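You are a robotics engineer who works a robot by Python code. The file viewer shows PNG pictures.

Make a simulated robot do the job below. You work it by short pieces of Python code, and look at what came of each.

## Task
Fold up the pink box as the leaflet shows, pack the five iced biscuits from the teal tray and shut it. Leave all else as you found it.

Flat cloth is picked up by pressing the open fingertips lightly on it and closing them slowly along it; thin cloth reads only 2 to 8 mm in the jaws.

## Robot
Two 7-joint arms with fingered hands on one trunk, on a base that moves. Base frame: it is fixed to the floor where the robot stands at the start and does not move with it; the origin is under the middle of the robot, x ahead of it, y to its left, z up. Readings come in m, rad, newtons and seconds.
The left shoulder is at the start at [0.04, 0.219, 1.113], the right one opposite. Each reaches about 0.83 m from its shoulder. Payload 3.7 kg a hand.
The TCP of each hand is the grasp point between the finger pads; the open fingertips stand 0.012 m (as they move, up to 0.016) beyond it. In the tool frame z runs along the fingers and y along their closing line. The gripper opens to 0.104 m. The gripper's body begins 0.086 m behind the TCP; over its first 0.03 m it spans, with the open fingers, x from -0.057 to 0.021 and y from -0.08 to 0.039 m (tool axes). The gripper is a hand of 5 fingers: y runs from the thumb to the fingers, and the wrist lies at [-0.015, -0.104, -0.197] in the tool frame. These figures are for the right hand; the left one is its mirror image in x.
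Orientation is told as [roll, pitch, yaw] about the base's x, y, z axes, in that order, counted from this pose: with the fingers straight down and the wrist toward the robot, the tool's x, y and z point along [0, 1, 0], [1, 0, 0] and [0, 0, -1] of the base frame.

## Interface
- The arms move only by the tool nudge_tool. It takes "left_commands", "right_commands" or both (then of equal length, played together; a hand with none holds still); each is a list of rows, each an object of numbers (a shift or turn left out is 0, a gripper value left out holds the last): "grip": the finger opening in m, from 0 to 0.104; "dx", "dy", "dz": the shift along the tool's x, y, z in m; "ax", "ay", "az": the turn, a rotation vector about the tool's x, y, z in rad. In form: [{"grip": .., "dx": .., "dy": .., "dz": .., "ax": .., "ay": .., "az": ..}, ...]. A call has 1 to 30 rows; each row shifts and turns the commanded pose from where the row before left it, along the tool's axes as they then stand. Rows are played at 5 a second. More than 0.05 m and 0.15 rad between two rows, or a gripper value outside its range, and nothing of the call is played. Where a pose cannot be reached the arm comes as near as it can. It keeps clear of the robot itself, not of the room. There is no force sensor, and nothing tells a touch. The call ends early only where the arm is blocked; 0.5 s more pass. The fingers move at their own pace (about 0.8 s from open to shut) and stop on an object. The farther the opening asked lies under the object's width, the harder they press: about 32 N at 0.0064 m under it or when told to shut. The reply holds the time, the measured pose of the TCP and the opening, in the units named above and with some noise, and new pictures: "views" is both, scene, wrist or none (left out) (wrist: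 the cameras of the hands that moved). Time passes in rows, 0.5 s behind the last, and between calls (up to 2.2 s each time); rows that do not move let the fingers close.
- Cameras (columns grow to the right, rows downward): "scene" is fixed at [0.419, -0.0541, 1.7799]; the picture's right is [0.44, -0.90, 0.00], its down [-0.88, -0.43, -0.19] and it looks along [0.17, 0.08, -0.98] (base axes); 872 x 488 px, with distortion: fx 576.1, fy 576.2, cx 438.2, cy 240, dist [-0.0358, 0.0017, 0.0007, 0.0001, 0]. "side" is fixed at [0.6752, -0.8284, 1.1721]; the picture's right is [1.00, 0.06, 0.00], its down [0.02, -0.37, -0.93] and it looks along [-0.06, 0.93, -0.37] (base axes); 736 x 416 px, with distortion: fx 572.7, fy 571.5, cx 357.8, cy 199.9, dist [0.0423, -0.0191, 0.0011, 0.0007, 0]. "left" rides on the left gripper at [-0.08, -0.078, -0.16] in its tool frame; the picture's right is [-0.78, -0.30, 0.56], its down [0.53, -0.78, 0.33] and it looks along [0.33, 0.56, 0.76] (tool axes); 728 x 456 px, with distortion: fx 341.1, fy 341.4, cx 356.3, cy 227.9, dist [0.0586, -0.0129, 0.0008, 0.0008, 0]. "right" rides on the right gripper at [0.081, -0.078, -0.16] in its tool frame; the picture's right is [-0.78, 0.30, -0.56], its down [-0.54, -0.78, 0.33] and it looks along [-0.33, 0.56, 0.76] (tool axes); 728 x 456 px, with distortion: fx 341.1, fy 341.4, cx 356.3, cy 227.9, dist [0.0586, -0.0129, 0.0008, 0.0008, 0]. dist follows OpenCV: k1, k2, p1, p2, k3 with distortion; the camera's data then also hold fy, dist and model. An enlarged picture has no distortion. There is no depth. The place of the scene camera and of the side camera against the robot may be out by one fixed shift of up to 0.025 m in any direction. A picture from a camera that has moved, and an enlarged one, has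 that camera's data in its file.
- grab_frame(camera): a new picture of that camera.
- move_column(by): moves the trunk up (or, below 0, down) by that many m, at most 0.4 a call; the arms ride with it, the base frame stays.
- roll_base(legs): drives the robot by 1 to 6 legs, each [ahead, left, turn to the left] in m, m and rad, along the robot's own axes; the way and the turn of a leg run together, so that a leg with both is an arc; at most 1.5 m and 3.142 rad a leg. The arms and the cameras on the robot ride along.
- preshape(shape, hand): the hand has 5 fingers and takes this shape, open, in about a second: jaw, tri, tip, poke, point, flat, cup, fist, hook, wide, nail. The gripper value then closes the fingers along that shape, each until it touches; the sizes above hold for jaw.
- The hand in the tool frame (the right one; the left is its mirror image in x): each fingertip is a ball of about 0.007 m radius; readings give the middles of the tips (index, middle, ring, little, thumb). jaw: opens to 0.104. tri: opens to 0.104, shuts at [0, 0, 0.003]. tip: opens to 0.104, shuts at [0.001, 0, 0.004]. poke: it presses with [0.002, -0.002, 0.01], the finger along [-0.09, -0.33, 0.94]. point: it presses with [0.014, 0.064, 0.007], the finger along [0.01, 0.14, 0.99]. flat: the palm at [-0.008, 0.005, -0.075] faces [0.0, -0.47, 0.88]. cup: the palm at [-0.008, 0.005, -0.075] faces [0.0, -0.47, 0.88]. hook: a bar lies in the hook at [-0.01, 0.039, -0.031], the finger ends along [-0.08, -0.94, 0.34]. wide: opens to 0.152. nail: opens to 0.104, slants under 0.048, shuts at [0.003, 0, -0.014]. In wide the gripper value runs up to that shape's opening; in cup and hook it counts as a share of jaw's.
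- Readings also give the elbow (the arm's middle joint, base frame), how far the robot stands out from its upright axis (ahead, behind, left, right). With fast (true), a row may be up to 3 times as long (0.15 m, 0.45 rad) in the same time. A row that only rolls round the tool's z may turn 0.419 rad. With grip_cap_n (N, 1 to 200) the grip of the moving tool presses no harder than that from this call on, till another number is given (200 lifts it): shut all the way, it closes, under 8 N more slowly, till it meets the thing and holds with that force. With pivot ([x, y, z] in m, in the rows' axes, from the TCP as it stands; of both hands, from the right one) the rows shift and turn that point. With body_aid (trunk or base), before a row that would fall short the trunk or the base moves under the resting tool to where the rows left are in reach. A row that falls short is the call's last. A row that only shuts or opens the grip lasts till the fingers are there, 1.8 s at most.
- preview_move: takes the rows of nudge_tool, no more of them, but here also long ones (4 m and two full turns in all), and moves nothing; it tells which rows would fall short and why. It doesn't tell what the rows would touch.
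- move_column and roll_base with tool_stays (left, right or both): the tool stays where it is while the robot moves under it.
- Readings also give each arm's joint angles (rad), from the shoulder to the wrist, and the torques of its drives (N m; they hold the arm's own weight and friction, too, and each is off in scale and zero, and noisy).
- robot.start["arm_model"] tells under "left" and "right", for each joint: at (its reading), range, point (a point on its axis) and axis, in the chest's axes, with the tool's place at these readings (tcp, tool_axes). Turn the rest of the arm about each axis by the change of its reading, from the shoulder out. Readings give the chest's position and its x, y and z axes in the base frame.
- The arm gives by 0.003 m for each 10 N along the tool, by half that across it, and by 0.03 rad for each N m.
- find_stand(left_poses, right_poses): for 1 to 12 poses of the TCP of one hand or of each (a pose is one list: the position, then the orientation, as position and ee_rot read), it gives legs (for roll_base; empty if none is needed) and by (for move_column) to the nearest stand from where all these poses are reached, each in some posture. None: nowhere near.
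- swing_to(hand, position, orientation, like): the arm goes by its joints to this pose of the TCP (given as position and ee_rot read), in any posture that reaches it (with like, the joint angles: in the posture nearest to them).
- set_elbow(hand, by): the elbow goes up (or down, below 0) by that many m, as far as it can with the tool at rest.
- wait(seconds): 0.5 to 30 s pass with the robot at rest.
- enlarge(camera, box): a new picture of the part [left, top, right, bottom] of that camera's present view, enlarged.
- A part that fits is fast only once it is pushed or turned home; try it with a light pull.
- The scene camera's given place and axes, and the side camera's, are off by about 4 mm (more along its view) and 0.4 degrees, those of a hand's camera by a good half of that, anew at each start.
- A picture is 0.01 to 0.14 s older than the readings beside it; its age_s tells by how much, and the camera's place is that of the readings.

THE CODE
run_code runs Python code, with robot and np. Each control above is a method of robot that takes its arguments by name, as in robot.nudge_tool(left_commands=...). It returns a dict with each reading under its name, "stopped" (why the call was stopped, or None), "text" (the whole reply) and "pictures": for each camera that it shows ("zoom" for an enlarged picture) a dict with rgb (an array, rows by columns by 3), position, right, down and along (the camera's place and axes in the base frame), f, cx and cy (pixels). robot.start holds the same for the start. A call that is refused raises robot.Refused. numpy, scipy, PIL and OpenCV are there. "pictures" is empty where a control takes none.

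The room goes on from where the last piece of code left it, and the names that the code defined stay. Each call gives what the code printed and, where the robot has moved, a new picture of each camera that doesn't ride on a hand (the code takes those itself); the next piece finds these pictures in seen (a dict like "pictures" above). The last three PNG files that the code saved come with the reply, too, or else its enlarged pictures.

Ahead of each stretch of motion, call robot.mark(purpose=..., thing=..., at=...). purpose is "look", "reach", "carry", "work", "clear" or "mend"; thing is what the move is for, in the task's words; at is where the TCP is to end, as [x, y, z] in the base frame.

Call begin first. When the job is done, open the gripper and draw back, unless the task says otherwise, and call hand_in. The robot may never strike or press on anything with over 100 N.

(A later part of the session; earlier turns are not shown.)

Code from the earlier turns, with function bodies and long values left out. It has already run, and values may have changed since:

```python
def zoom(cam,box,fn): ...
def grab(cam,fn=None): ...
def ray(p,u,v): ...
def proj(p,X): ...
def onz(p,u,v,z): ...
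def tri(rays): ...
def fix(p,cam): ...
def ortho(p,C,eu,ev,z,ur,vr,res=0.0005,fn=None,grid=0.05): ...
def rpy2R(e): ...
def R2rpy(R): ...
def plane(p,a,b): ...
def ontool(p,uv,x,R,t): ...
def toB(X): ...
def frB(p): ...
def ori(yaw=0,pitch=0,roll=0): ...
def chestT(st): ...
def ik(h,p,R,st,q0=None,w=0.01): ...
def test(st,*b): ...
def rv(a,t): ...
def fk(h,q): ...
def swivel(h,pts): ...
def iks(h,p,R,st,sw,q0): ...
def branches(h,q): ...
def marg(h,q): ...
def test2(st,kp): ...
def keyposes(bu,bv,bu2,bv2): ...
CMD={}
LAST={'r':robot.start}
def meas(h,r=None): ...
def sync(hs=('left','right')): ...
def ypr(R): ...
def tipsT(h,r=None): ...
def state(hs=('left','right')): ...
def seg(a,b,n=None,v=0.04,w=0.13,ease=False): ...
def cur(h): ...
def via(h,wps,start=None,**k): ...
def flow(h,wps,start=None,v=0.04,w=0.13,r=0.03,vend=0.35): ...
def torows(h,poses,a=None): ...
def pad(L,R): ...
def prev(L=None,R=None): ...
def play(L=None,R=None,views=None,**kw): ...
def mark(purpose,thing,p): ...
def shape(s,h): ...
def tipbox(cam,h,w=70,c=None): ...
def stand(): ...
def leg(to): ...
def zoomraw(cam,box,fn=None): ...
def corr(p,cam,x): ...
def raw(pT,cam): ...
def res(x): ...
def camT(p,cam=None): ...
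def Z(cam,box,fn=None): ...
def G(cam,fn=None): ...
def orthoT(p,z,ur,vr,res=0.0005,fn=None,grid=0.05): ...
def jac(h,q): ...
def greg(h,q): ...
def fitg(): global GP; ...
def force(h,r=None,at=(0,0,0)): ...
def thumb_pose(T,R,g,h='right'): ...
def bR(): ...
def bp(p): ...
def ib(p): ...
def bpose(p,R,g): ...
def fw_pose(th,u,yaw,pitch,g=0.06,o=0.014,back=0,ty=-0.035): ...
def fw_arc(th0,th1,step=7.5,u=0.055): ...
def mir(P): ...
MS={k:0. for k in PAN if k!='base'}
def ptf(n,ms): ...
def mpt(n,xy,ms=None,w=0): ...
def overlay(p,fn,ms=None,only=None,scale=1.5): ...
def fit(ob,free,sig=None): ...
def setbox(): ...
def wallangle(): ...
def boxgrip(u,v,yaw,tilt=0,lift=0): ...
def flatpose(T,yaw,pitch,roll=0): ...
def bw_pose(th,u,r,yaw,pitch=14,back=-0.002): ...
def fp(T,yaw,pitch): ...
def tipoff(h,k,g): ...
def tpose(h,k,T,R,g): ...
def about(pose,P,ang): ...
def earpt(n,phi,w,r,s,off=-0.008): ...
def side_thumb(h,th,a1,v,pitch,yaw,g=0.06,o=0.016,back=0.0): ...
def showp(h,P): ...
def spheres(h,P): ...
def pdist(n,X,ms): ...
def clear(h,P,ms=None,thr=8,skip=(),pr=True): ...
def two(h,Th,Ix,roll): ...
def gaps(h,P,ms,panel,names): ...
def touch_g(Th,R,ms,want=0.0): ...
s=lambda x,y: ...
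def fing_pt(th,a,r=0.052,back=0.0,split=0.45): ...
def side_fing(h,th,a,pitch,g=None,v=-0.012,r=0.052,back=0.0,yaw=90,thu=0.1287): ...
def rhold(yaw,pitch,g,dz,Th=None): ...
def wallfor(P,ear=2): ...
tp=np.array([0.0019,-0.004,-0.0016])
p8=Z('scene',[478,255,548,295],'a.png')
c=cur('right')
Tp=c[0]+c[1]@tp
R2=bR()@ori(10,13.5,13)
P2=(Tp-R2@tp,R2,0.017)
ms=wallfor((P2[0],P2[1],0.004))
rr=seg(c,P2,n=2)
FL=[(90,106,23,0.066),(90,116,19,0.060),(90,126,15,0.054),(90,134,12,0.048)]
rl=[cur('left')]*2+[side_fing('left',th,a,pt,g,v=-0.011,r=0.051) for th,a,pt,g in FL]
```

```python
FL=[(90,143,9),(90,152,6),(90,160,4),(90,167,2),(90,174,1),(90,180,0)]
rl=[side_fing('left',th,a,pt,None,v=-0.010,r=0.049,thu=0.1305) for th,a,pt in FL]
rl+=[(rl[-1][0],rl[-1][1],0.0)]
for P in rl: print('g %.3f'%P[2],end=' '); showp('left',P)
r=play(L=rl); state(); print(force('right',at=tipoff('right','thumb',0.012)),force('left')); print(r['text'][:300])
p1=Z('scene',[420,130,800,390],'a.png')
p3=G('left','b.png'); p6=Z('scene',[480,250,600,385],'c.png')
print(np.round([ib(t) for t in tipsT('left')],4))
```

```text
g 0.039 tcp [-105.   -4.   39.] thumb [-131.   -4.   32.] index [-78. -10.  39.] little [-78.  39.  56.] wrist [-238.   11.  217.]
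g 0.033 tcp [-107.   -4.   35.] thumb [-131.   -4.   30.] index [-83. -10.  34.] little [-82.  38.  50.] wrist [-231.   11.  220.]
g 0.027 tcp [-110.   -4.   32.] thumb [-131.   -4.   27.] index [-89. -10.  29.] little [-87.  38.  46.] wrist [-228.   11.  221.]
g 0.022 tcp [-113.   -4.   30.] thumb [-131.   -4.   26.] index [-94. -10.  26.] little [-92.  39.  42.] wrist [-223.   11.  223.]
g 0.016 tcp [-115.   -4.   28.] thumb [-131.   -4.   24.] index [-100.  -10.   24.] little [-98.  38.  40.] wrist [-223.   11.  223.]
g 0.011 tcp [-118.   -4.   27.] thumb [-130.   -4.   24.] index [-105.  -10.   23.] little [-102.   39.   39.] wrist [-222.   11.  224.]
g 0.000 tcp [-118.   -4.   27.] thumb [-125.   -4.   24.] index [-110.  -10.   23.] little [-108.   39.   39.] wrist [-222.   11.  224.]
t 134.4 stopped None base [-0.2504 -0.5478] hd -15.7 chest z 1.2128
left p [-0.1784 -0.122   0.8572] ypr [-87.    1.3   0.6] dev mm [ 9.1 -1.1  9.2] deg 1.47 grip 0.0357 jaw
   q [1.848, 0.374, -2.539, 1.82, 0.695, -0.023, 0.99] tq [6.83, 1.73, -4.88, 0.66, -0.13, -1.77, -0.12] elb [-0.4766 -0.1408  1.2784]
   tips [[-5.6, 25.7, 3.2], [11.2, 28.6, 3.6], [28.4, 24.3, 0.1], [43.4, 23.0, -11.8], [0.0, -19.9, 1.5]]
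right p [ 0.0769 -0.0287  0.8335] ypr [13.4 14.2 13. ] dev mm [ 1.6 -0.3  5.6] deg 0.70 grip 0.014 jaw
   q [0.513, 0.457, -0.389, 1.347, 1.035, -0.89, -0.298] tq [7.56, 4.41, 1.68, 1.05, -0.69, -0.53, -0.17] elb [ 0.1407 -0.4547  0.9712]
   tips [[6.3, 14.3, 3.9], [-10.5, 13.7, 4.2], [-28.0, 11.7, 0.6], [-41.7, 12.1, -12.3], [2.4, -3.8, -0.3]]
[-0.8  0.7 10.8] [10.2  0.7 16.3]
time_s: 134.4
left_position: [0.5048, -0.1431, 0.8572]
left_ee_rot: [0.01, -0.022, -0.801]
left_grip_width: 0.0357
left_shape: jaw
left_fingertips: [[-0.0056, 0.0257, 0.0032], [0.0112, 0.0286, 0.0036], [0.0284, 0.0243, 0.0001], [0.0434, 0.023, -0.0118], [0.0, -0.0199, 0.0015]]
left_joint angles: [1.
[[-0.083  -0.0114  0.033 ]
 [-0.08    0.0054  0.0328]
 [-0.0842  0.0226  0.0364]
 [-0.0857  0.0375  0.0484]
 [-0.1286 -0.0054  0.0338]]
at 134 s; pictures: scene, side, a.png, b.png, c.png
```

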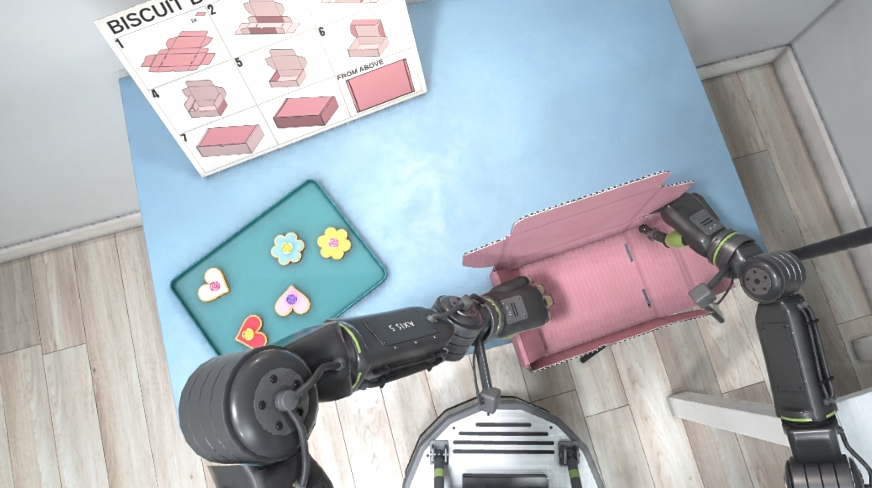

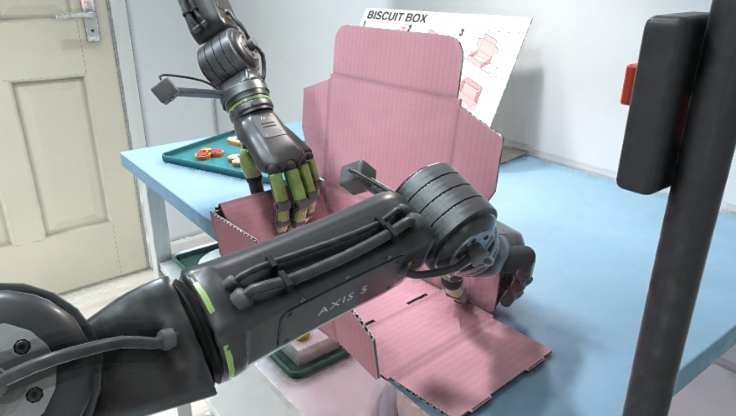

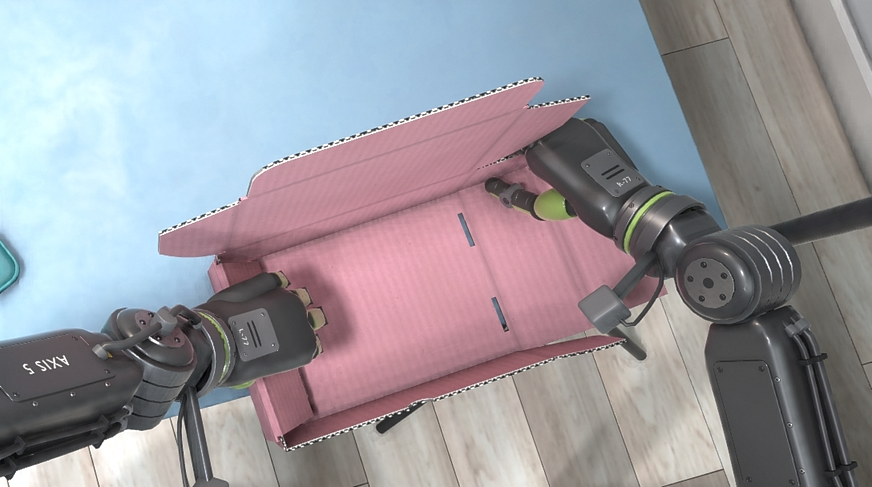

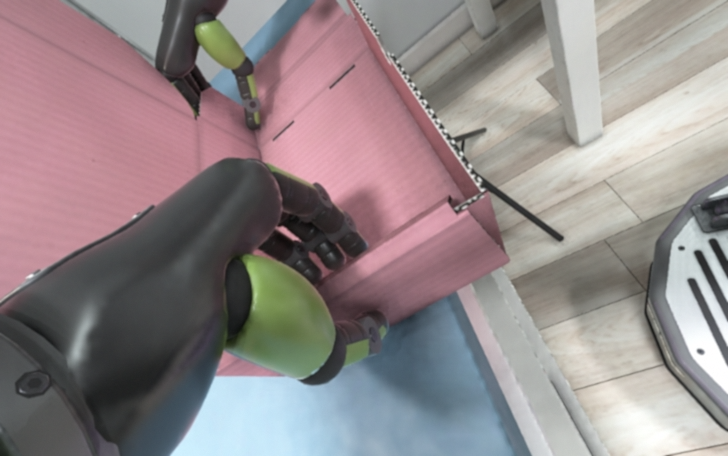

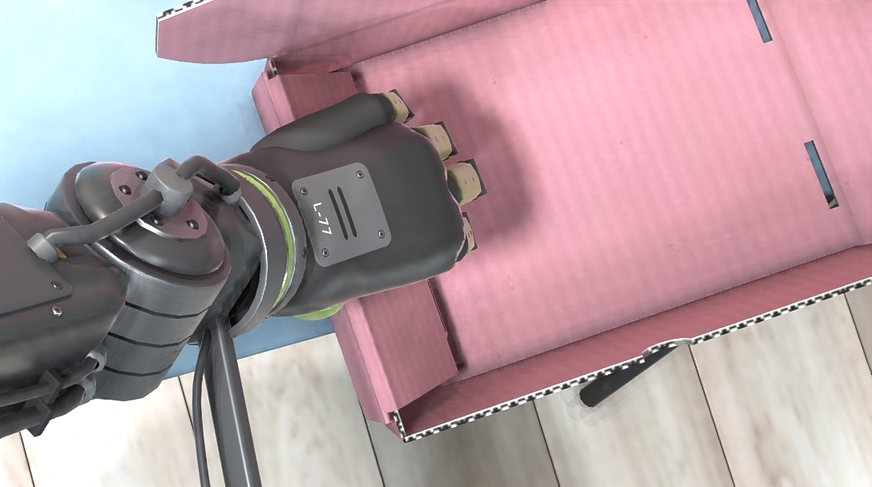

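```python
r=robot.wait(seconds=0.5); LAST['r']=r; state(('left',)); print(force('left'))
print(np.round([ib(t) for t in tipsT('left')],4))
p6=Z('scene',[480,250,600,385],'a.png'); p7=Z('left',[380,150,540,310],'b.png'); p5=Z('side',[200,170,330,250],'c.png')
```

```text
t 134.9 stopped None base [-0.2505 -0.5479] hd -15.6 chest z 1.2128
left p [-0.1784 -0.122   0.8572] ypr [-87.    1.3   0.6] dev mm [ 9.1 -1.1  9.2] deg 1.47 grip 0.0357 jaw
   q [1.848, 0.375, -2.539, 1.82, 0.695, -0.023, 0.99] tq [7.29, 1.55, -5.02, 0.73, -0.06, -1.74, -0.09] elb [-0.4766 -0.1408  1.2784]
   tips [[-5.6, 25.7, 3.2], [11.2, 28.6, 3.6], [28.4, 24.3, 0.1], [43.4, 23.0, -11.8], [0.0, -19.9, 1.5]]
[11.1  1.1 15.2]
[[-0.083  -0.0114  0.033 ]
 [-0.08    0.0054  0.0328]
 [-0.0842  0.0226  0.0364]
 [-0.0857  0.0375  0.0484]
 [-0.1286 -0.0054  0.0338]]
at 135 s; pictures: scene, side, a.png, b.png, c.png
```

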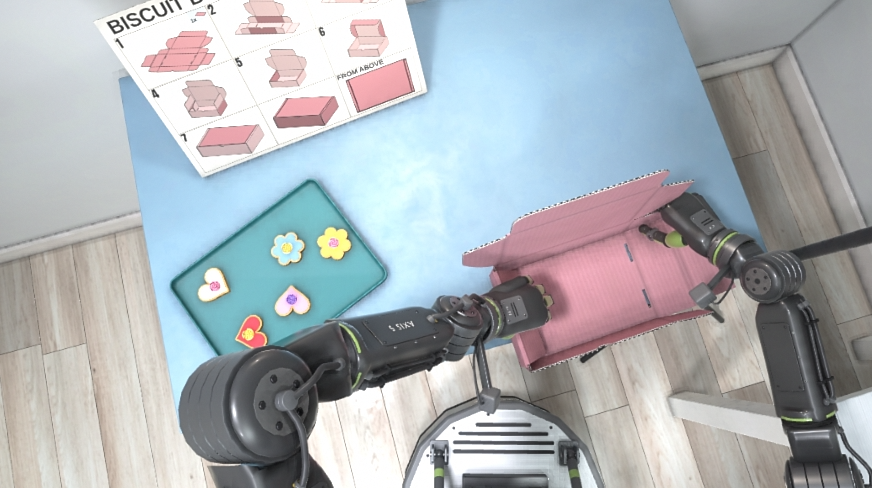

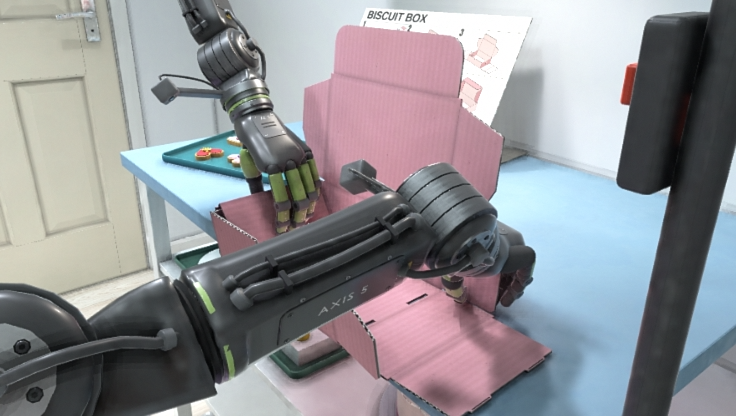

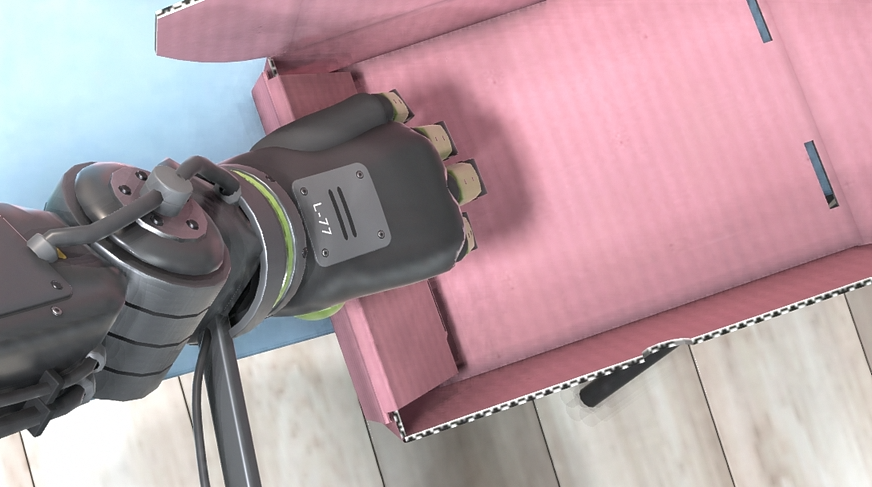

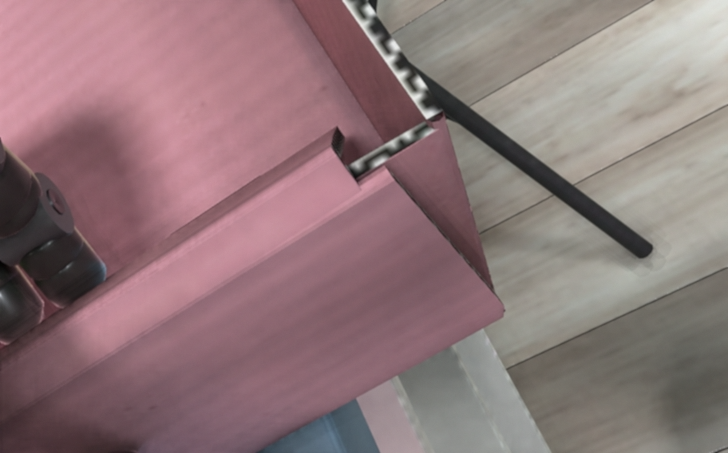

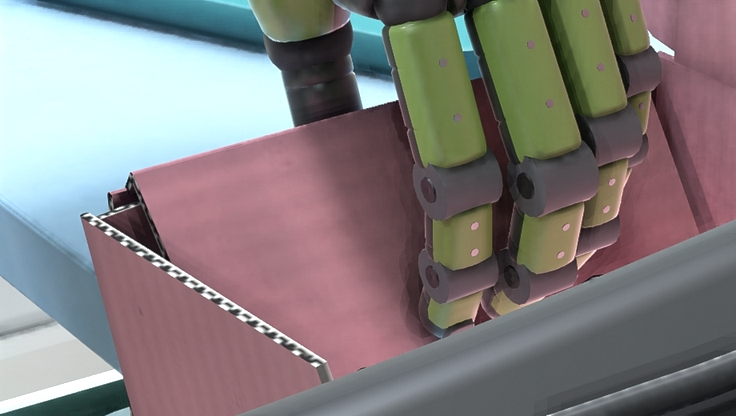

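```python
MS.update(spineL=40,innerL=108,sideL=90,back=85)
p1=Z('scene',[420,130,800,390],'a.png')
ob=[(p1,(465,229),'base',(114,40),1.5),(p1,(501,314),'base',(114,-40),1.5),(p1,(589,98),'flapR',(169,267),0),
    (p6,(405,438),'front',(-117.5,-145)),(p6,(157,14),'flapL',(-169,267),0),(p6,(458,374),'innerL',(-263,-70.5),-1.5),(p6,(353,72),'innerL',(-263,70.5),-1.5),(p6,(271,68),'back',(-117.5,145)),
    (p7,(385,167),'sideL',(-189,-78),-1.5),(p7,(437,114),'front',(-117.5,-145)),(p5,(84,216),'front',(-117.5,-145)),(p5,(110,196),'sideL',(-189,-78),-1.5)]
fit(ob,['u','v','yaw','sideL','innerL','front','back']); setbox()
print(np.round([ib(t) for t in tipsT('left')],4)); print(np.round([ib(t) for t in tipsT('right')],4))
def slide_pose(psi,pitch,g,vl,z,ms,roll=0,pen=0.0):
    """left hand: little fingertip at v=vl, TCP height z, nearest finger just touching the inner wall"""
    R=ori(psi,pitch,roll); lo=R@np.array([0.0425,g/2+0.0093,-0.012])
    for u in np.arange(-0.02,-0.16,-0.0005):
        P=bpose([u,vl-lo[1],z],R,g); d=gaps('left',P,ms,'innerL',['index','middle','ring','little'])
        if min(d.values())<=-pen*1e3: return P,d
ms=dict(MS); ms.update(sideL=88,spineL=40,innerL=104)
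for psi,pt,g,vl,z in ((-90,5,0.05,0.034,0.036),(-85,5,0.06,0.015,0.036),(-75,5,0.068,0.0,0.035),(-62,5,0.07,-0.008,0.034),(-50,5,0.07,-0.01,0.033),(-40,5,0.065,-0.012,0.032),(-36,5,0.055,-0.01,0.03),(-36,5,0.045,-0.01,0.03)):
    P,d=slide_pose(psi,pt,g,vl,z,ms); print(psi,g,d); showp('left',P); clear('left',P,ms,thr=8,skip=('innerL',))
```

```text
{'u': -72.4, 'v': -110.9, 'yaw': 3.1, 'sideL': 92.1, 'innerL': 107.0, 'front': 82.0, 'back': 84.3} res mm [1.9 0.8 2.6 0.7 3.5 0.9 0.7 4.4 2.7 2.5 1.5 1.6]
[[-0.0807 -0.011   0.033 ]
 [-0.0777  0.0058  0.0328]
 [-0.0821  0.023   0.0364]
 [-0.0836  0.0379  0.0484]
 [-0.1263 -0.0053  0.0338]]
[[0.1451 0.0884 0.013 ]
 [0.1609 0.0898 0.009 ]
 [0.1782 0.0897 0.0072]
 [0.1952 0.0904 0.0172]
 [0.1518 0.0698 0.012 ]]
-90 0.05 {'index': np.float64(-0.2), 'middle': np.float64(-0.2), 'ring': np.float64(2.9), 'little': np.float64(10.2)}
tcp [-109.   -9.   36.] thumb [-140.   -9.   30.] index [-76. -15.  35.] little [-75.  34.  51.] wrist [-229.    6.  223.]
    
-85 0.06 {'index': np.float64(1.2), 'middle': np.float64(0.0), 'ring': np.float64(1.9), 'little': np.float64(8.2)}
tcp [-113.  -31.   36.] thumb [-149.  -34.   30.] index [-75. -33.  35.] little [-78.  15.  51.] wrist [-234.  -26.  223.]
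    
-75 0.068 {'index': np.float64(3.7), 'middle': np.float64(0.3), 'ring': np.float64(0.0), 'little': np.float64(4.2)}
tcp [-113.  -52.   35.] thumb [-152.  -63.   28.] index [-71. -47.  35.] little [-82.   0.  51.] wrist [-233.  -69.  222.]
    
-62 0.07 {'index': np.float64(9.2), 'middle': np.float64(3.0), 'ring': np.float64(-0.0), 'little': np.float64(1.6)}
tcp [-104.  -66.   34.] thumb [-140.  -85.   27.] index [-63. -51.  34.] little [-85.  -8.  50.] wrist [-217. -109.  221.]
    
-50 0.07 {'index': np.float64(14.3), 'middle': np.float64(5.6), 'ring': np.float64(0.4), 'little': np.float64(-0.1)}
tcp [-93. -70.  33.] thumb [-125.  -97.   26.] index [-56. -48.  33.] little [-86. -10.  49.] wrist [-195. -136.  220.]
    front:thumb2 7
-40 0.065 {'index': np.float64(19.8), 'middle': np.float64(8.6), 'ring': np.float64(1.8), 'little': np.float64(-0.2)}
tcp [-80. -70.  32.] thumb [-105. -101.   26.] index [-49. -44.  31.] little [-86. -11.  48.] wrist [-169. -153.  219.]
    
-36 0.055 {'index': np.float64(22.9), 'middle': np.float64(10.0), 'ring': np.float64(2.4), 'little': np.float64(-0.1)}
tcp [-71. -64.  30.] thumb [-91. -92.  24.] index [-45. -39.  29.] little [-84.  -9.  45.] wrist [-154. -153.  217.]
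    front:thumb2 2
-36 0.045 {'index': np.float64(22.8), 'middle': np.float64(9.9), 'ring': np.float64(2.2), 'little': np.float64(-0.3)}
tcp [-68. -60.  30.] thumb [-85. -84.  24.] index [-45. -39.  29.] little [-83.  -9.  45.] wrist [-151. -149.  217.]
    front:thumb1 -5
at 135 s; pictures: a.png
```

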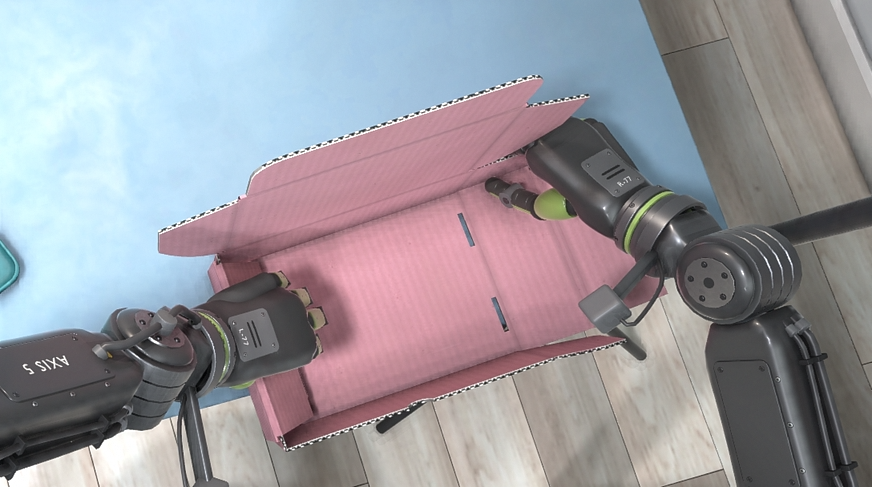

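```python
ms=dict(MS); ms.update(sideL=88,spineL=40,innerL=103)
KX=((-90,3,0.05,0.034,0.036),(-84,4,0.058,0.018,0.036),(-74,4,0.066,0.003,0.035),(-62,4,0.072,-0.007,0.034),(-50,4,0.072,-0.01,0.033),(-40,4,0.066,-0.011,0.031),(-36,4,0.056,-0.010,0.03))
WX=[slide_pose(*k,ms)[0] for k in KX]
rl=[WX[0]]+flow('left',WX[1:],start=WX[0],v=0.016,w=0.12,r=0.006)
for P in rl: print('%.3f'%P[2],end=' '); clear('left',P,ms,thr=8)
c=cur('right'); tp=np.array([0.002,-0.004,-0.0005]); Tp=c[0]+c[1]@tp
R2=bR()@ori(10.3,16.5,12); P2=(Tp-R2@tp-[0,0,0.003],R2,0.017)
rr=seg(c,P2,n=3)
prev(L=rl,R=rr)
```

```text
0.050     innerL:indexTip 0
0.054     innerL:middleTip -0
0.060     innerL:middleTip 0
0.065     innerL:ringTip 0
0.069     innerL:ringTip -0
0.072     innerL:ringTip -0
0.072     innerL:ringTip -0
0.072     front:thumb2 7, innerL:littleTip -0
0.068     front:thumb2 7, innerL:littleTip -0
0.063     front:thumb2 6, innerL:littleTip -0
0.056     front:thumb2 2, innerL:littleTip -0
every row is in reach
left fingertips at the last pose, as now bent (base frame): [[0.515, -0.215, 0.85], [0.514, -0.198, 0.849], [0.509, -0.182, 0.853], [0.504, -0.168, 0.865], [0.468, -0.216, 0.848]]
right fingertips at the last pose, as now bent (base frame): [[0.747, -0.258, 0.824], [0.759, -0.269, 0.82], [0.771, -0.282, 0.819], [0.783, -0.294, 0.828], [0.737, -0.276, 0.822]]
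at 135 s; pictures: scene, side
```

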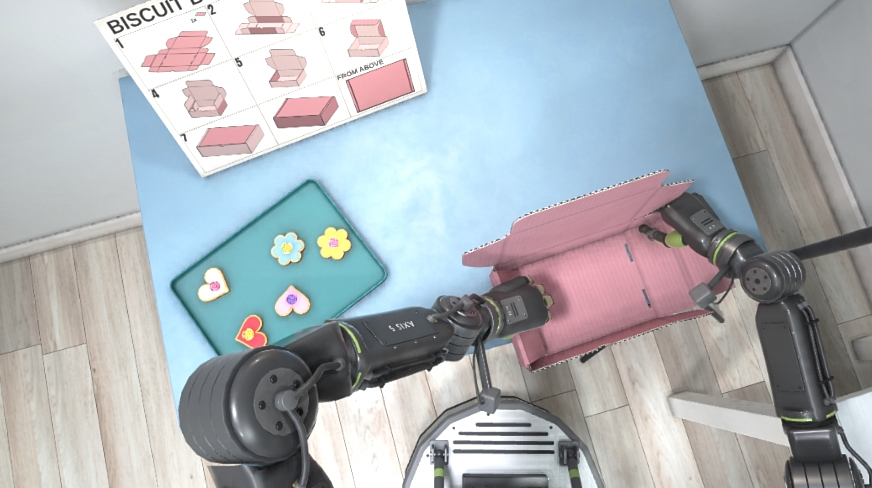

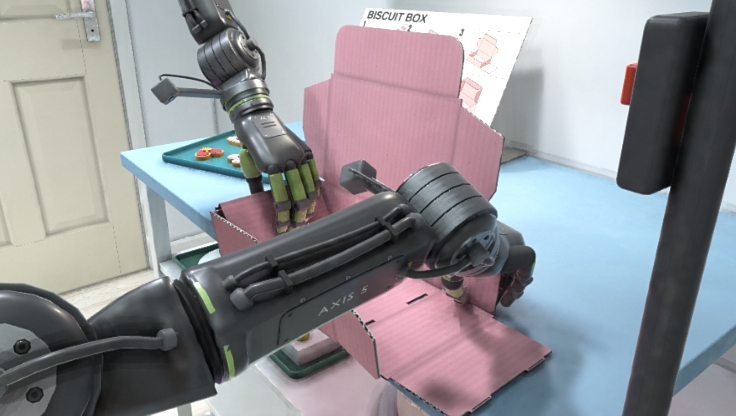

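```python
rl=[WX[0]]*2+rl
mark('mend','pink box: front wall upright so its ear sinks into the fold',rl[-1][0])
r=play(L=rl,R=rr); state(); print(force('right',at=tipoff('right','thumb',0.012)),force('left'))
p1=Z('scene',[420,130,800,390],'a.png')
p3=G('left','b.png'); p5=Z('side',[170,130,370,300],'c.png')
print(np.round([ib(t) for t in tipsT('left')],4))
```

```text
t 137.9 stopped None base [-0.2505 -0.5479] hd -15.6 chest z 1.2136
left p [-0.1356 -0.1811  0.8509] ypr [-32.8   4.2   0.4] dev mm [ 2.7 -2.2 -0.6] deg 0.45 grip 0.0535 jaw
   q [1.246, 0.372, -1.881, 2.077, 0.353, -1.377, 1.656] tq [12.27, 0.18, 3.8, 2.91, -0.44, -0.09, 0.01] elb [-0.4682 -0.1491  1.1113]
   tips [[-6.0, 33.6, 3.7], [11.3, 35.0, 4.3], [28.0, 39.4, -0.4], [41.9, 39.3, -11.1], [0.9, -33.2, 3.1]]
right p [ 0.077  -0.0286  0.8332] ypr [13.4 16.8 12.2] dev mm [ 1.7 -0.2  8.1] deg 0.39 grip 0.0158 jaw
   q [0.476, 0.459, -0.374, 1.368, 1.04, -0.836, -0.323] tq [4.97, 3.79, 0.37, 0.18, -1.02, -0.75, -0.27] elb [ 0.1395 -0.462   0.9661]
   tips [[5.5, 16.1, 3.9], [-10.5, 13.7, 4.2], [-28.1, 9.8, 1.0], [-41.7, 12.1, -12.3], [2.4, -3.8, -0.3]]
[-0.  -1.8 15.8] [1.  0.8 1.4]
[[-0.0423 -0.0429  0.0281]
 [-0.0554 -0.0316  0.0277]
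 [-0.0666 -0.0185  0.0329]
 [-0.0783 -0.0111  0.0436]
 [-0.087  -0.0928  0.0239]]
at 138 s; pictures: scene, side, a.png, b.png, c.png
```

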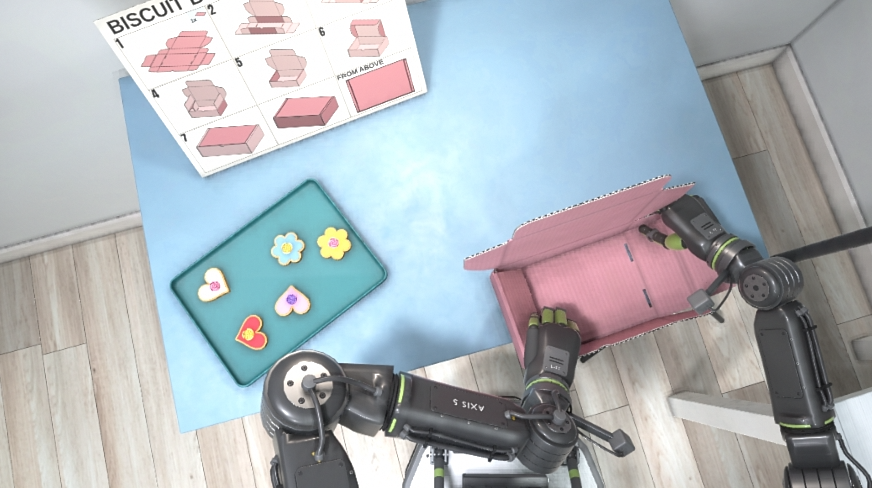

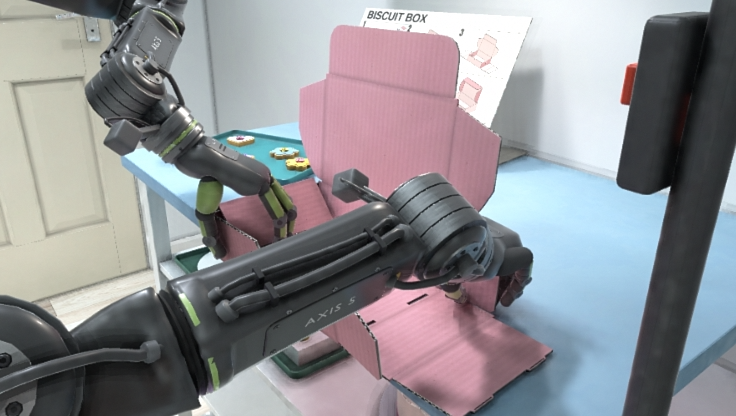

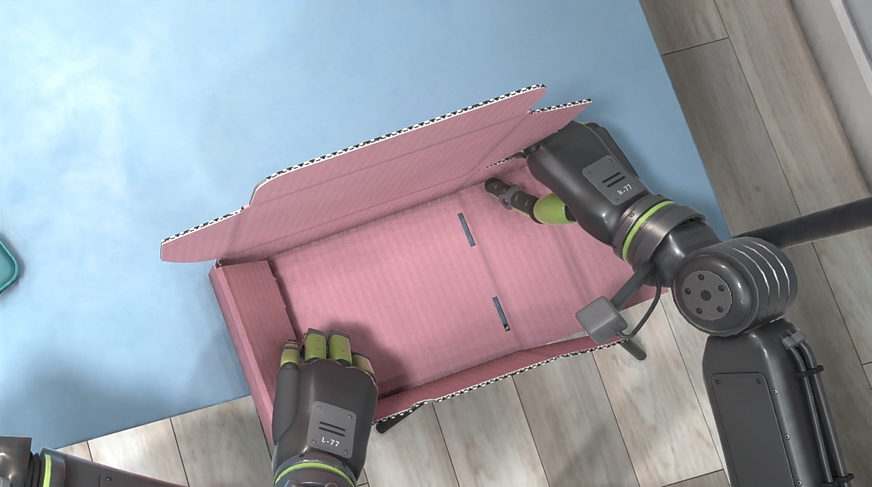

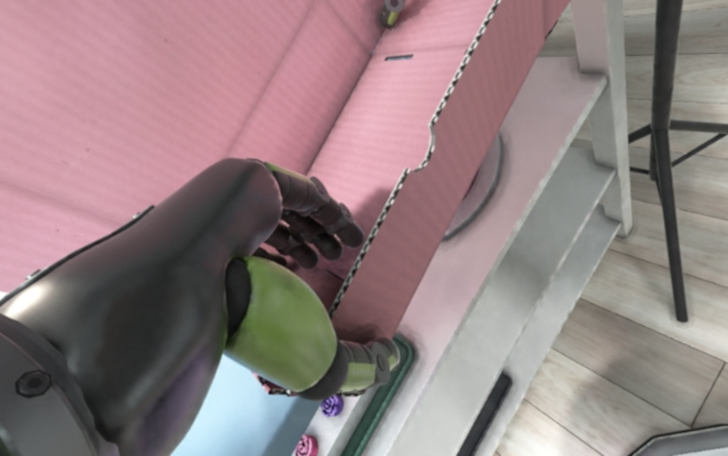

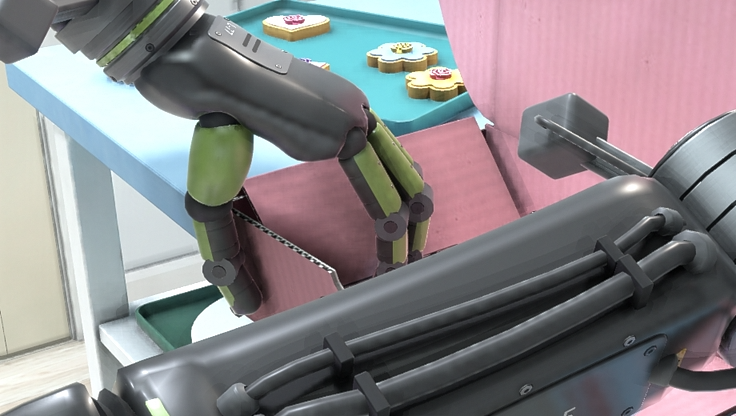

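```python
print([ (j['range']) for j in robot.start['arm_model']['left']['joints']] if 'joints' in robot.start['arm_model']['left'] else robot.start['arm_model']['left'])
ob=[(p1,(466,229),'base',(114,40),1.5),(p1,(501,314),'base',(114,-40),1.5),(p1,(591,101),'flapR',(169,267),0),(p1,(162,241),'flapL',(-169,267),0),(p1,(219,262),'back',(-117.5,145)),
    (p1,(268,262),'innerL',(-263,70.5),-1.5),(p3,(407,170),'front',(-11,-145)),(p3,(432,123),'front',(11,-145)),(p3,(399,57),'base',(114,40),1.5),(p5,(339,283),'front',(-11,-145))]
fit(ob[:-1],['u','v','yaw','innerL','front','back']); setbox()
overlay(p3,'a.png',only=['front','base','earFL']); overlay(p5,'b.png',only=['front','innerL','sideL','spineL'])
pm,Rm=meas('left'); print(ib(pm),ib(CMD['left'][0]))
for dv in (0,0.004,0.008,0.012,0.016):
    P=(pm+bR()@np.array([0,dv,-0.004]),Rm,0.054)
    for w in np.arange(78,100,0.5):
        ms=dict(MS); ms['front']=w
        if gaps('left',P,ms,'front',['thumb'])['thumb']>=0: break
    print(dv,w)
```

```text
{'at': [1.27043, 0.25447, -0.79884, 1.59645, 0.62448, -1.85563, 0.81716], 'range': [[-1.15192, 2.96706], [-0.40143, 2.56563], [-2.56563, 2.56563], [0.03491, 2.51327], [-2.86234, 2.86234], [-2.00713, 2.00713], [-3.00197, 3.00197]], 'point': [[0.0377, 0.152, 0.0005], [0.0377, 0.2205, 0.0004], [0.1258, 0.2444, -0.0267], [0.3387, 0.2864, -0.0776], [0.3905, 0.2256, -0.0248], [0.4609, 0.0864, 0.099], [0.4942, 0.0864, 0.0552]], 'axis': [[0.0, -1.0, 0.0012], [0.2939, 0.0012, 0.9558], [-0.9251, -0.2514, 0.2847], [-0.0427, -0.676, -0.7357], [-0.3536, 0.6989, -0.6217], [-0.581, -0.6849, -0.4397], [-0.6042, 0.0011, 0.7968]], 'slides': [False, False, False, False, False, False, False], 'tcp': [0.566, 0.0711, -0.0979], 'tool_axes': [[-0.0001, 1.0, -0.0014], [1.0, 0.0001, 0.003], [0.003, -0.0014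, -1.0]]}
{'u': -71.7, 'v': -112.6, 'yaw': 3.6, 'innerL': 99.8, 'front': 80.7, 'back': 85.2} res mm [2.1 0.8 2.  2.7 2.7 0.6 0.6 1.3 0.7]
[-0.0681 -0.0643  0.0294] [-0.0707 -0.062   0.03  ]
0 80.0
0.004 84.0
0.008 94.5
0.012 99.5
0.016 99.5
at 138 s; pictures: a.png, b.png
```

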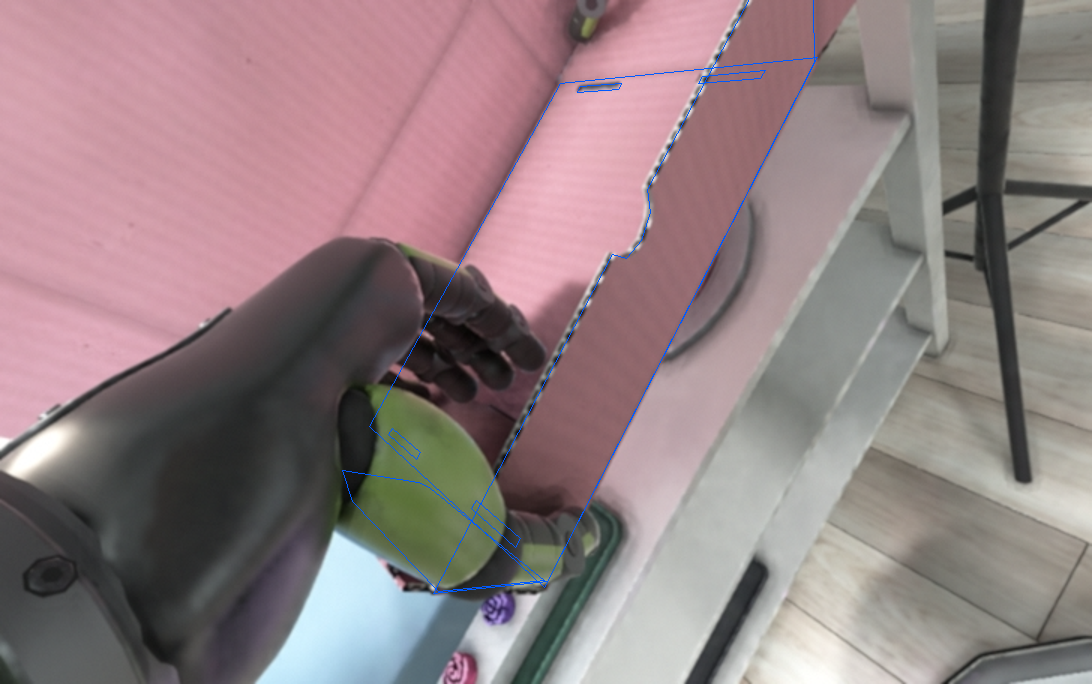

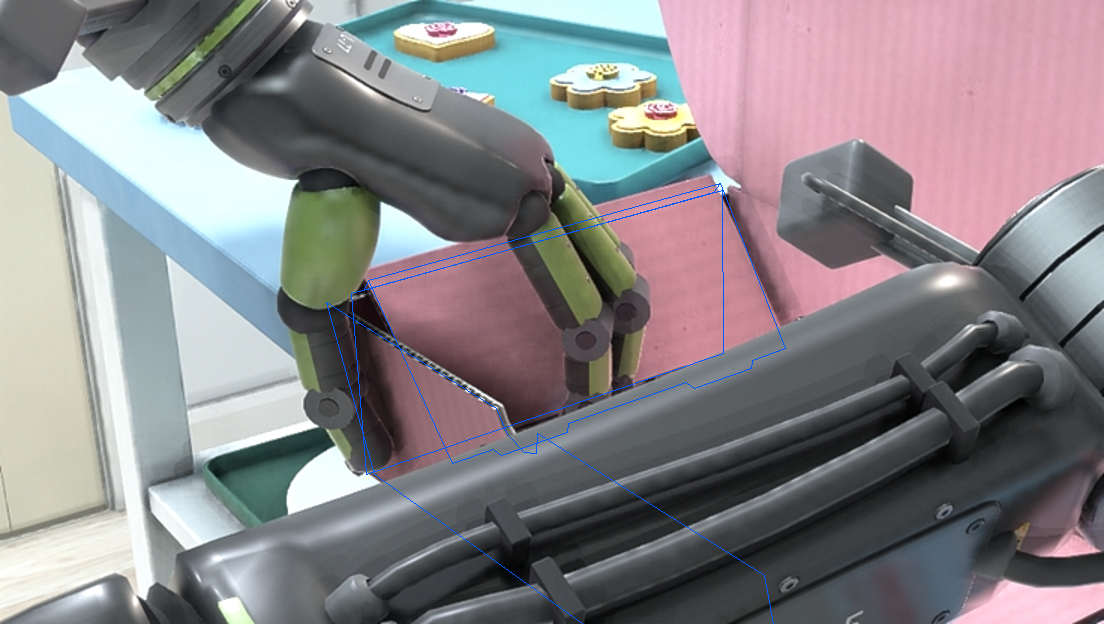

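```python
c=cur('left'); R2=bR()@ori(-36,-2)
A=(c[0]+bR()@np.array([0,0.007,-0.001]),R2,c[2]); B=(A[0]+bR()@np.array([-0.017,0,-0.001]),R2,c[2])
rl=seg(c,A,n=2)+[A]+seg(A,B,n=4)
mark('work','pink box: left inner wall down, tabs into slots',B[0]+bR()@np.array([-0.012,0,0]))
r=play(L=rl); state(); print(force('right',at=tipoff('right','thumb',0.012)),force('left'))
p1=Z('scene',[420,130,800,390],'a.png')
p3=G('left','b.png'); p5=Z('side',[170,130,370,300],'c.png')
print(np.round([ib(t) for t in tipsT('left')],4))
```

```text
t 139.8 stopped None base [-0.2504 -0.5478] hd -15.7 chest z 1.2129
left p [-0.1519 -0.1759  0.8507] ypr [-32.7  -1.9  -0.1] dev mm [ 3.8 -2.9  1.2] deg 0.39 grip 0.0558 jaw
   q [1.269, 0.426, -1.847, 2.063, 0.501, -1.316, 1.574] tq [12.15, 1.44, 3.75, 2.78, -0.24, -0.59, 0.05] elb [-0.4848 -0.1487  1.1208]
   tips [[-5.4, 34.8, 4.6], [11.3, 35.0, 4.3], [28.0, 36.4, 1.3], [40.6, 38.9, -12.6], [-0.4, -36.5, 2.8]]
right p [ 0.0771 -0.0283  0.8331] ypr [13.4 16.8 12.2] dev mm [1.7 0.1 8. ] deg 0.39 grip 0.0159 jaw
   q [0.476, 0.459, -0.374, 1.37, 1.04, -0.836, -0.323] tq [4.88, 4.25, 0.3, 0.02, -1.07, -0.7, -0.32] elb [ 0.1395 -0.462   0.9661]
   tips [[5.5, 16.1, 3.9], [-10.5, 13.7, 4.2], [-28.1, 9.8, 1.0], [-41.7, 12.1, -12.3], [2.4, -3.8, -0.3]]
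[-0.4 -2.1 16.1] [3.2 0.6 0.4]
[[-0.0592 -0.0334  0.0235]
 [-0.0725 -0.0233  0.0237]
 [-0.0851 -0.0122  0.0266]
 [-0.0935 -0.0024  0.0404]
 [-0.1054 -0.0878  0.0276]]
at 140 s; pictures: scene, side, a.png, b.png, c.png
```

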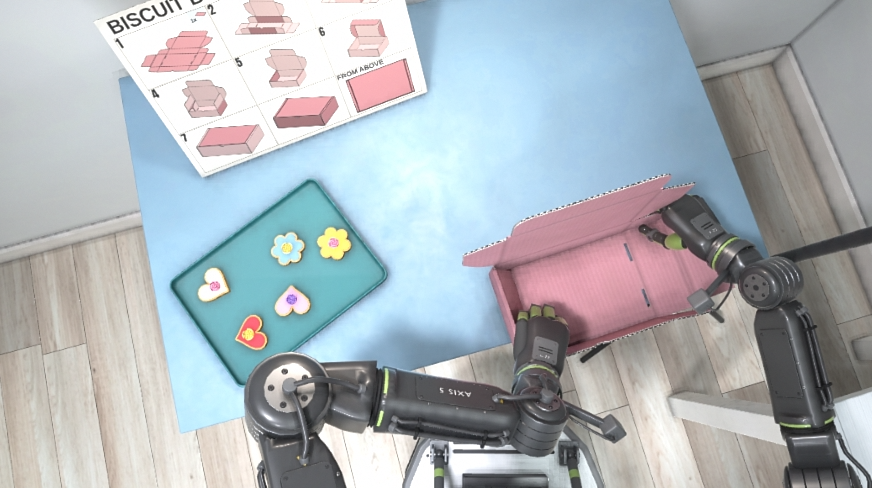

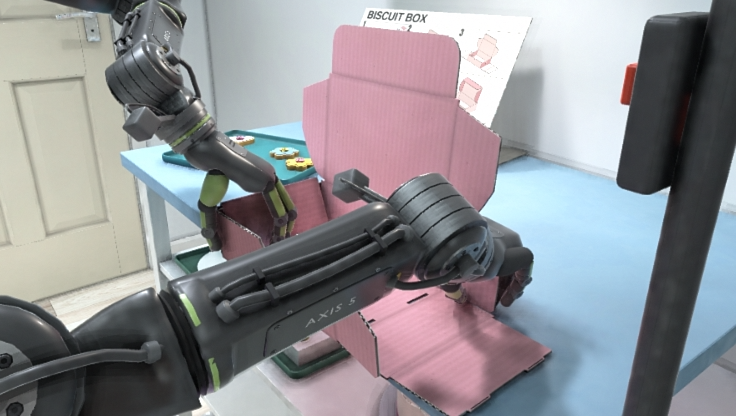

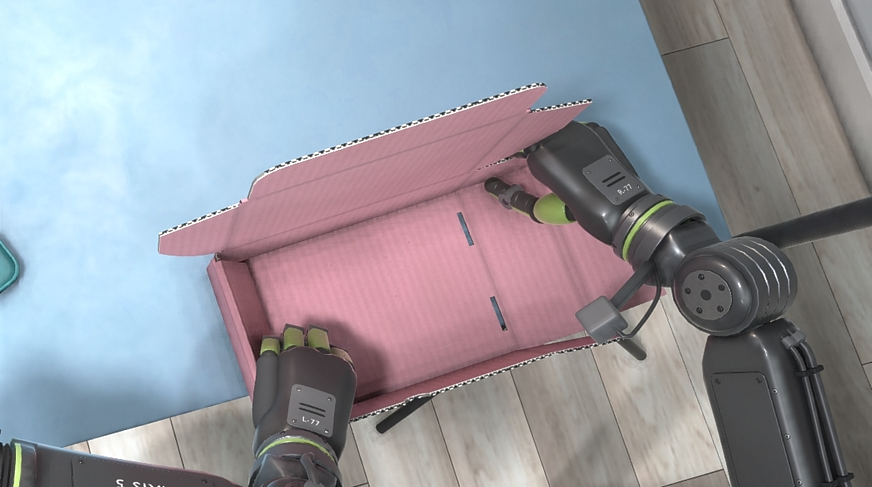

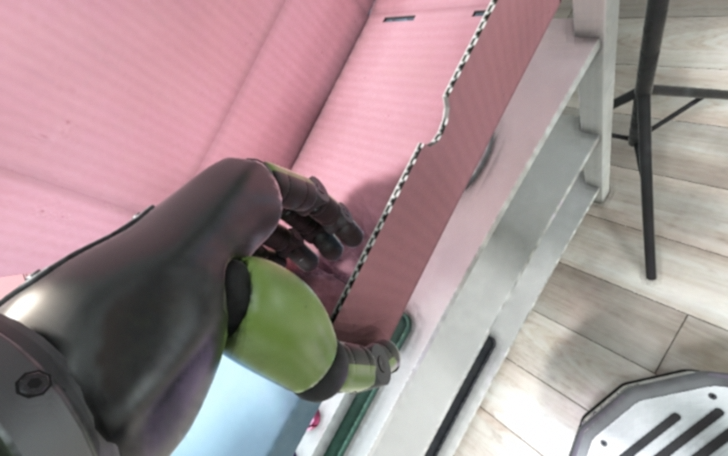

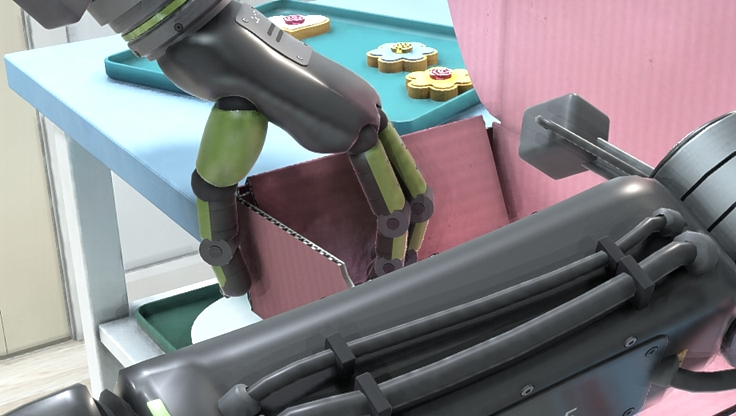

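```python
p6=Z('scene',[490,250,600,350],'c.png')
ob=[(p1,(465,228),'base',(114,40),1.5),(p1,(500,314),'base',(114,-40),1.5),(p1,(591,101),'flapR',(169,267),0),(p1,(160,234),'flapL',(-169,267),0),(p1,(218,257),'back',(-117.5,145)),
    (p1,(247,262),'innerL',(-263,70.5),-1.5),(p3,(421,145),'front',(-11,-145)),(p3,(446,96),'front',(11,-145)),(p3,(400,19),'base',(114,40),1.5)]
fit(ob,['u','v','yaw','innerL','front','back']); setbox()
overlay(p3,'a.png',only=['front','base','earFL'])
print(np.round([ib(t) for t in tipsT('left')],4))
```

```text
{'u': -73.6, 'v': -109.2, 'yaw': 2.6, 'innerL': 115.4, 'front': 84.0, 'back': 85.5} res mm [1.8 1.4 1.5 2.4 3.8 1.2 0.7 0.4 1.4]
[[-0.0569 -0.038   0.0235]
 [-0.0704 -0.0282  0.0237]
 [-0.0832 -0.0173  0.0266]
 [-0.0918 -0.0076  0.0404]
 [-0.1021 -0.0932  0.0276]]
at 140 s; pictures: c.png, a.png
```

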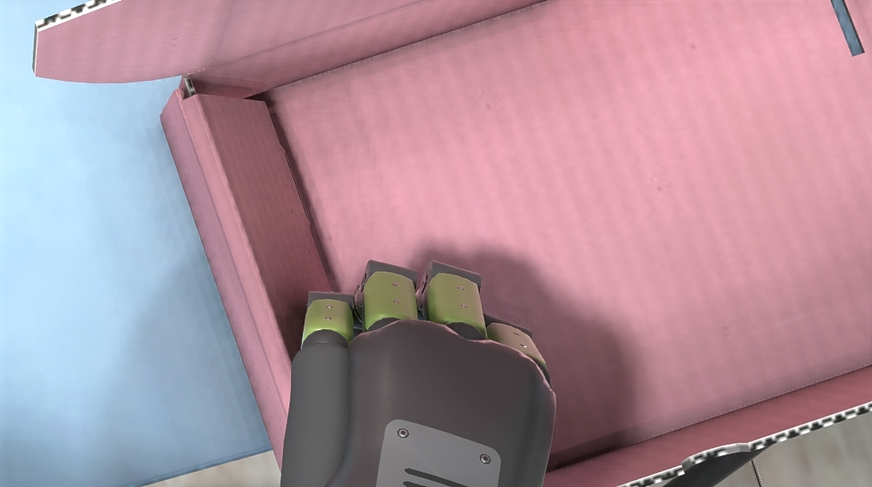

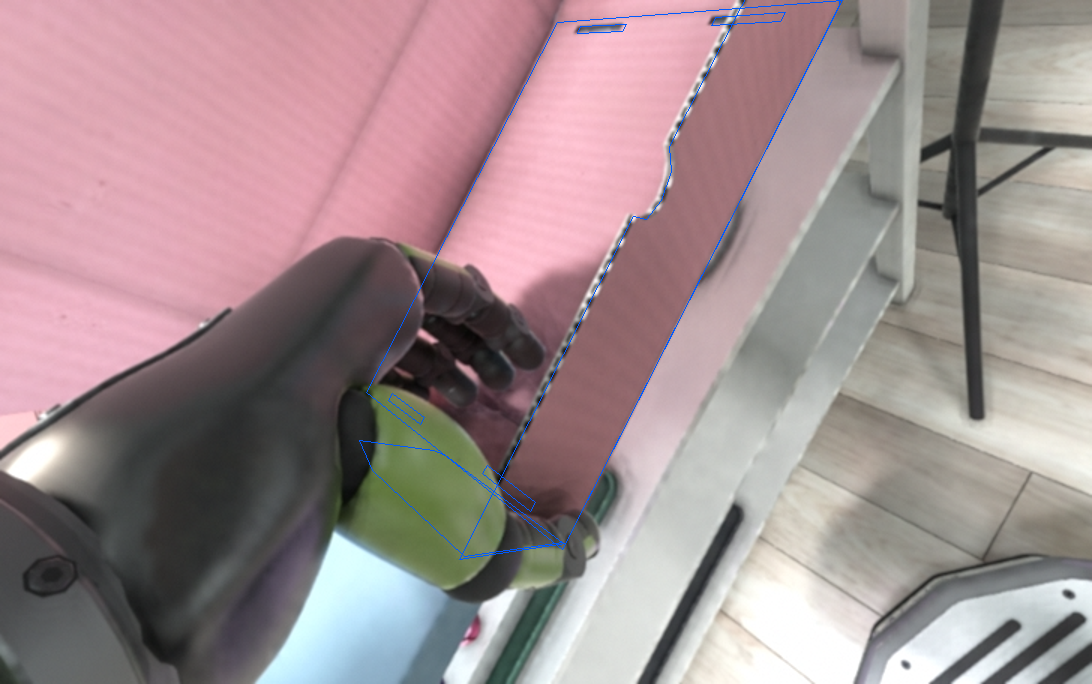

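```python
c=cur('left'); lt=np.array([0.0415,0.038,-0.012]); Lp=c[0]+c[1]@lt
def lpose(psi,pt,d):
    R=bR()@ori(psi,pt); return (Lp+bR()@np.array(d)-R@lt,R,c[2])
WQ=[lpose(-35,-3,[0.001,0.008,0]),lpose(-30,-3,[-0.009,0.009,-0.001]),lpose(-25,-3,[-0.019,0.009,-0.003])]
for P in WQ: showp('left',P)
rl=seg(c,WQ[0],n=2)+seg(WQ[0],WQ[1],n=2)+seg(WQ[1],WQ[2],n=3)
r=play(L=rl); state(); print(force('right',at=tipoff('right','thumb',0.012)),force('left')); print(r['text'][-300:])
p1=Z('scene',[420,130,800,390],'a.png')
p6=Z('scene',[490,250,600,350],'b.png'); p5=Z('side',[170,130,370,300],'c.png')
print(np.round([ib(t) for t in tipsT('left')],4))
```

```text
tcp [-84. -52.  29.] thumb [-104.  -81.   28.] index [-59. -27.  23.] little [-97.   4.  39.] wrist [-150. -120.  231.]
tcp [-89. -50.  28.] thumb [-107.  -81.   27.] index [-67. -23.  22.] little [-107.    5.   38.] wrist [-149. -124.  230.]
tcp [-95. -48.  26.] thumb [-110.  -80.   25.] index [-74. -19.  20.] little [-117.    5.   36.] wrist [-148. -127.  228.]
t 141.7 stopped None base [-0.2504 -0.5478] hd -15.7 chest z 1.2127
left p [-0.1595 -0.1644  0.8484] ypr [-23.5  -2.9   0. ] dev mm [ 6.5 -2.6  1.2] deg 1.07 grip 0.0556 jaw
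   q [1.26, 0.414, -1.822, 2.035, 0.536, -1.407, 1.674] tq [11.2, 3.48, 1.96, 3.03, 0.7, -1.56, 0.22] elb [-0.481  -0.1513  1.1141]
   tips [[-5.4, 34.8, 4.6], [11.3, 35.0, 4.3], [28.0, 36.4, 1.3], [40.2, 39.9, -13.6], [-0.4, -36.5, 2.8]]
right p [ 0.0766 -0.0295  0.8313] ypr [13.5 17.  12.3] dev mm [ 1.2 -1.1  6.2] deg 0.62 grip 0.0159 jaw
   q [0.473, 0.459, -0.374, 1.379, 1.037, -0.834, -0.318] tq [4.53, 5.74, 1.38, -0.36, -1.43, -0.73, -0.4] elb [ 0.139  -0.4641  0.9649]
   tips [[5.5, 16.1, 3.9], [-10.5, 13.7, 4.2], [-27.7, 10.5, -0.2], [-41.7, 12.1, -12.3], [6.4, -3.5, -0.2]]
[-3.  -0.6 15.2] [7.3 2.1 1.6]
 about the tool's z of: [1.047, -1.571]
trunk travel left (down, up): [-0.449, 0.022]
robot x, y, heading: [0.1367, -0.369, 0.444]
stands out: [0.642, 0.307, 0.392, 0.426]
chest position: [0.137, -0.3697, 1.2127]
chest axes: [[0.903, 0.4297, -0.0011], [-0.4297, 0.903, 0.001], [0.0014, -0.0005, 1.0]]
[[-0.0683 -0.0226  0.0206]
 [-0.0832 -0.0151  0.0209]
 [-0.0976 -0.0064  0.0238]
 [-0.1067  0.0028  0.0385]
 [-0.1041 -0.0843  0.0259]]
at 142 s; pictures: scene, side, a.png, b.png, c.png
```

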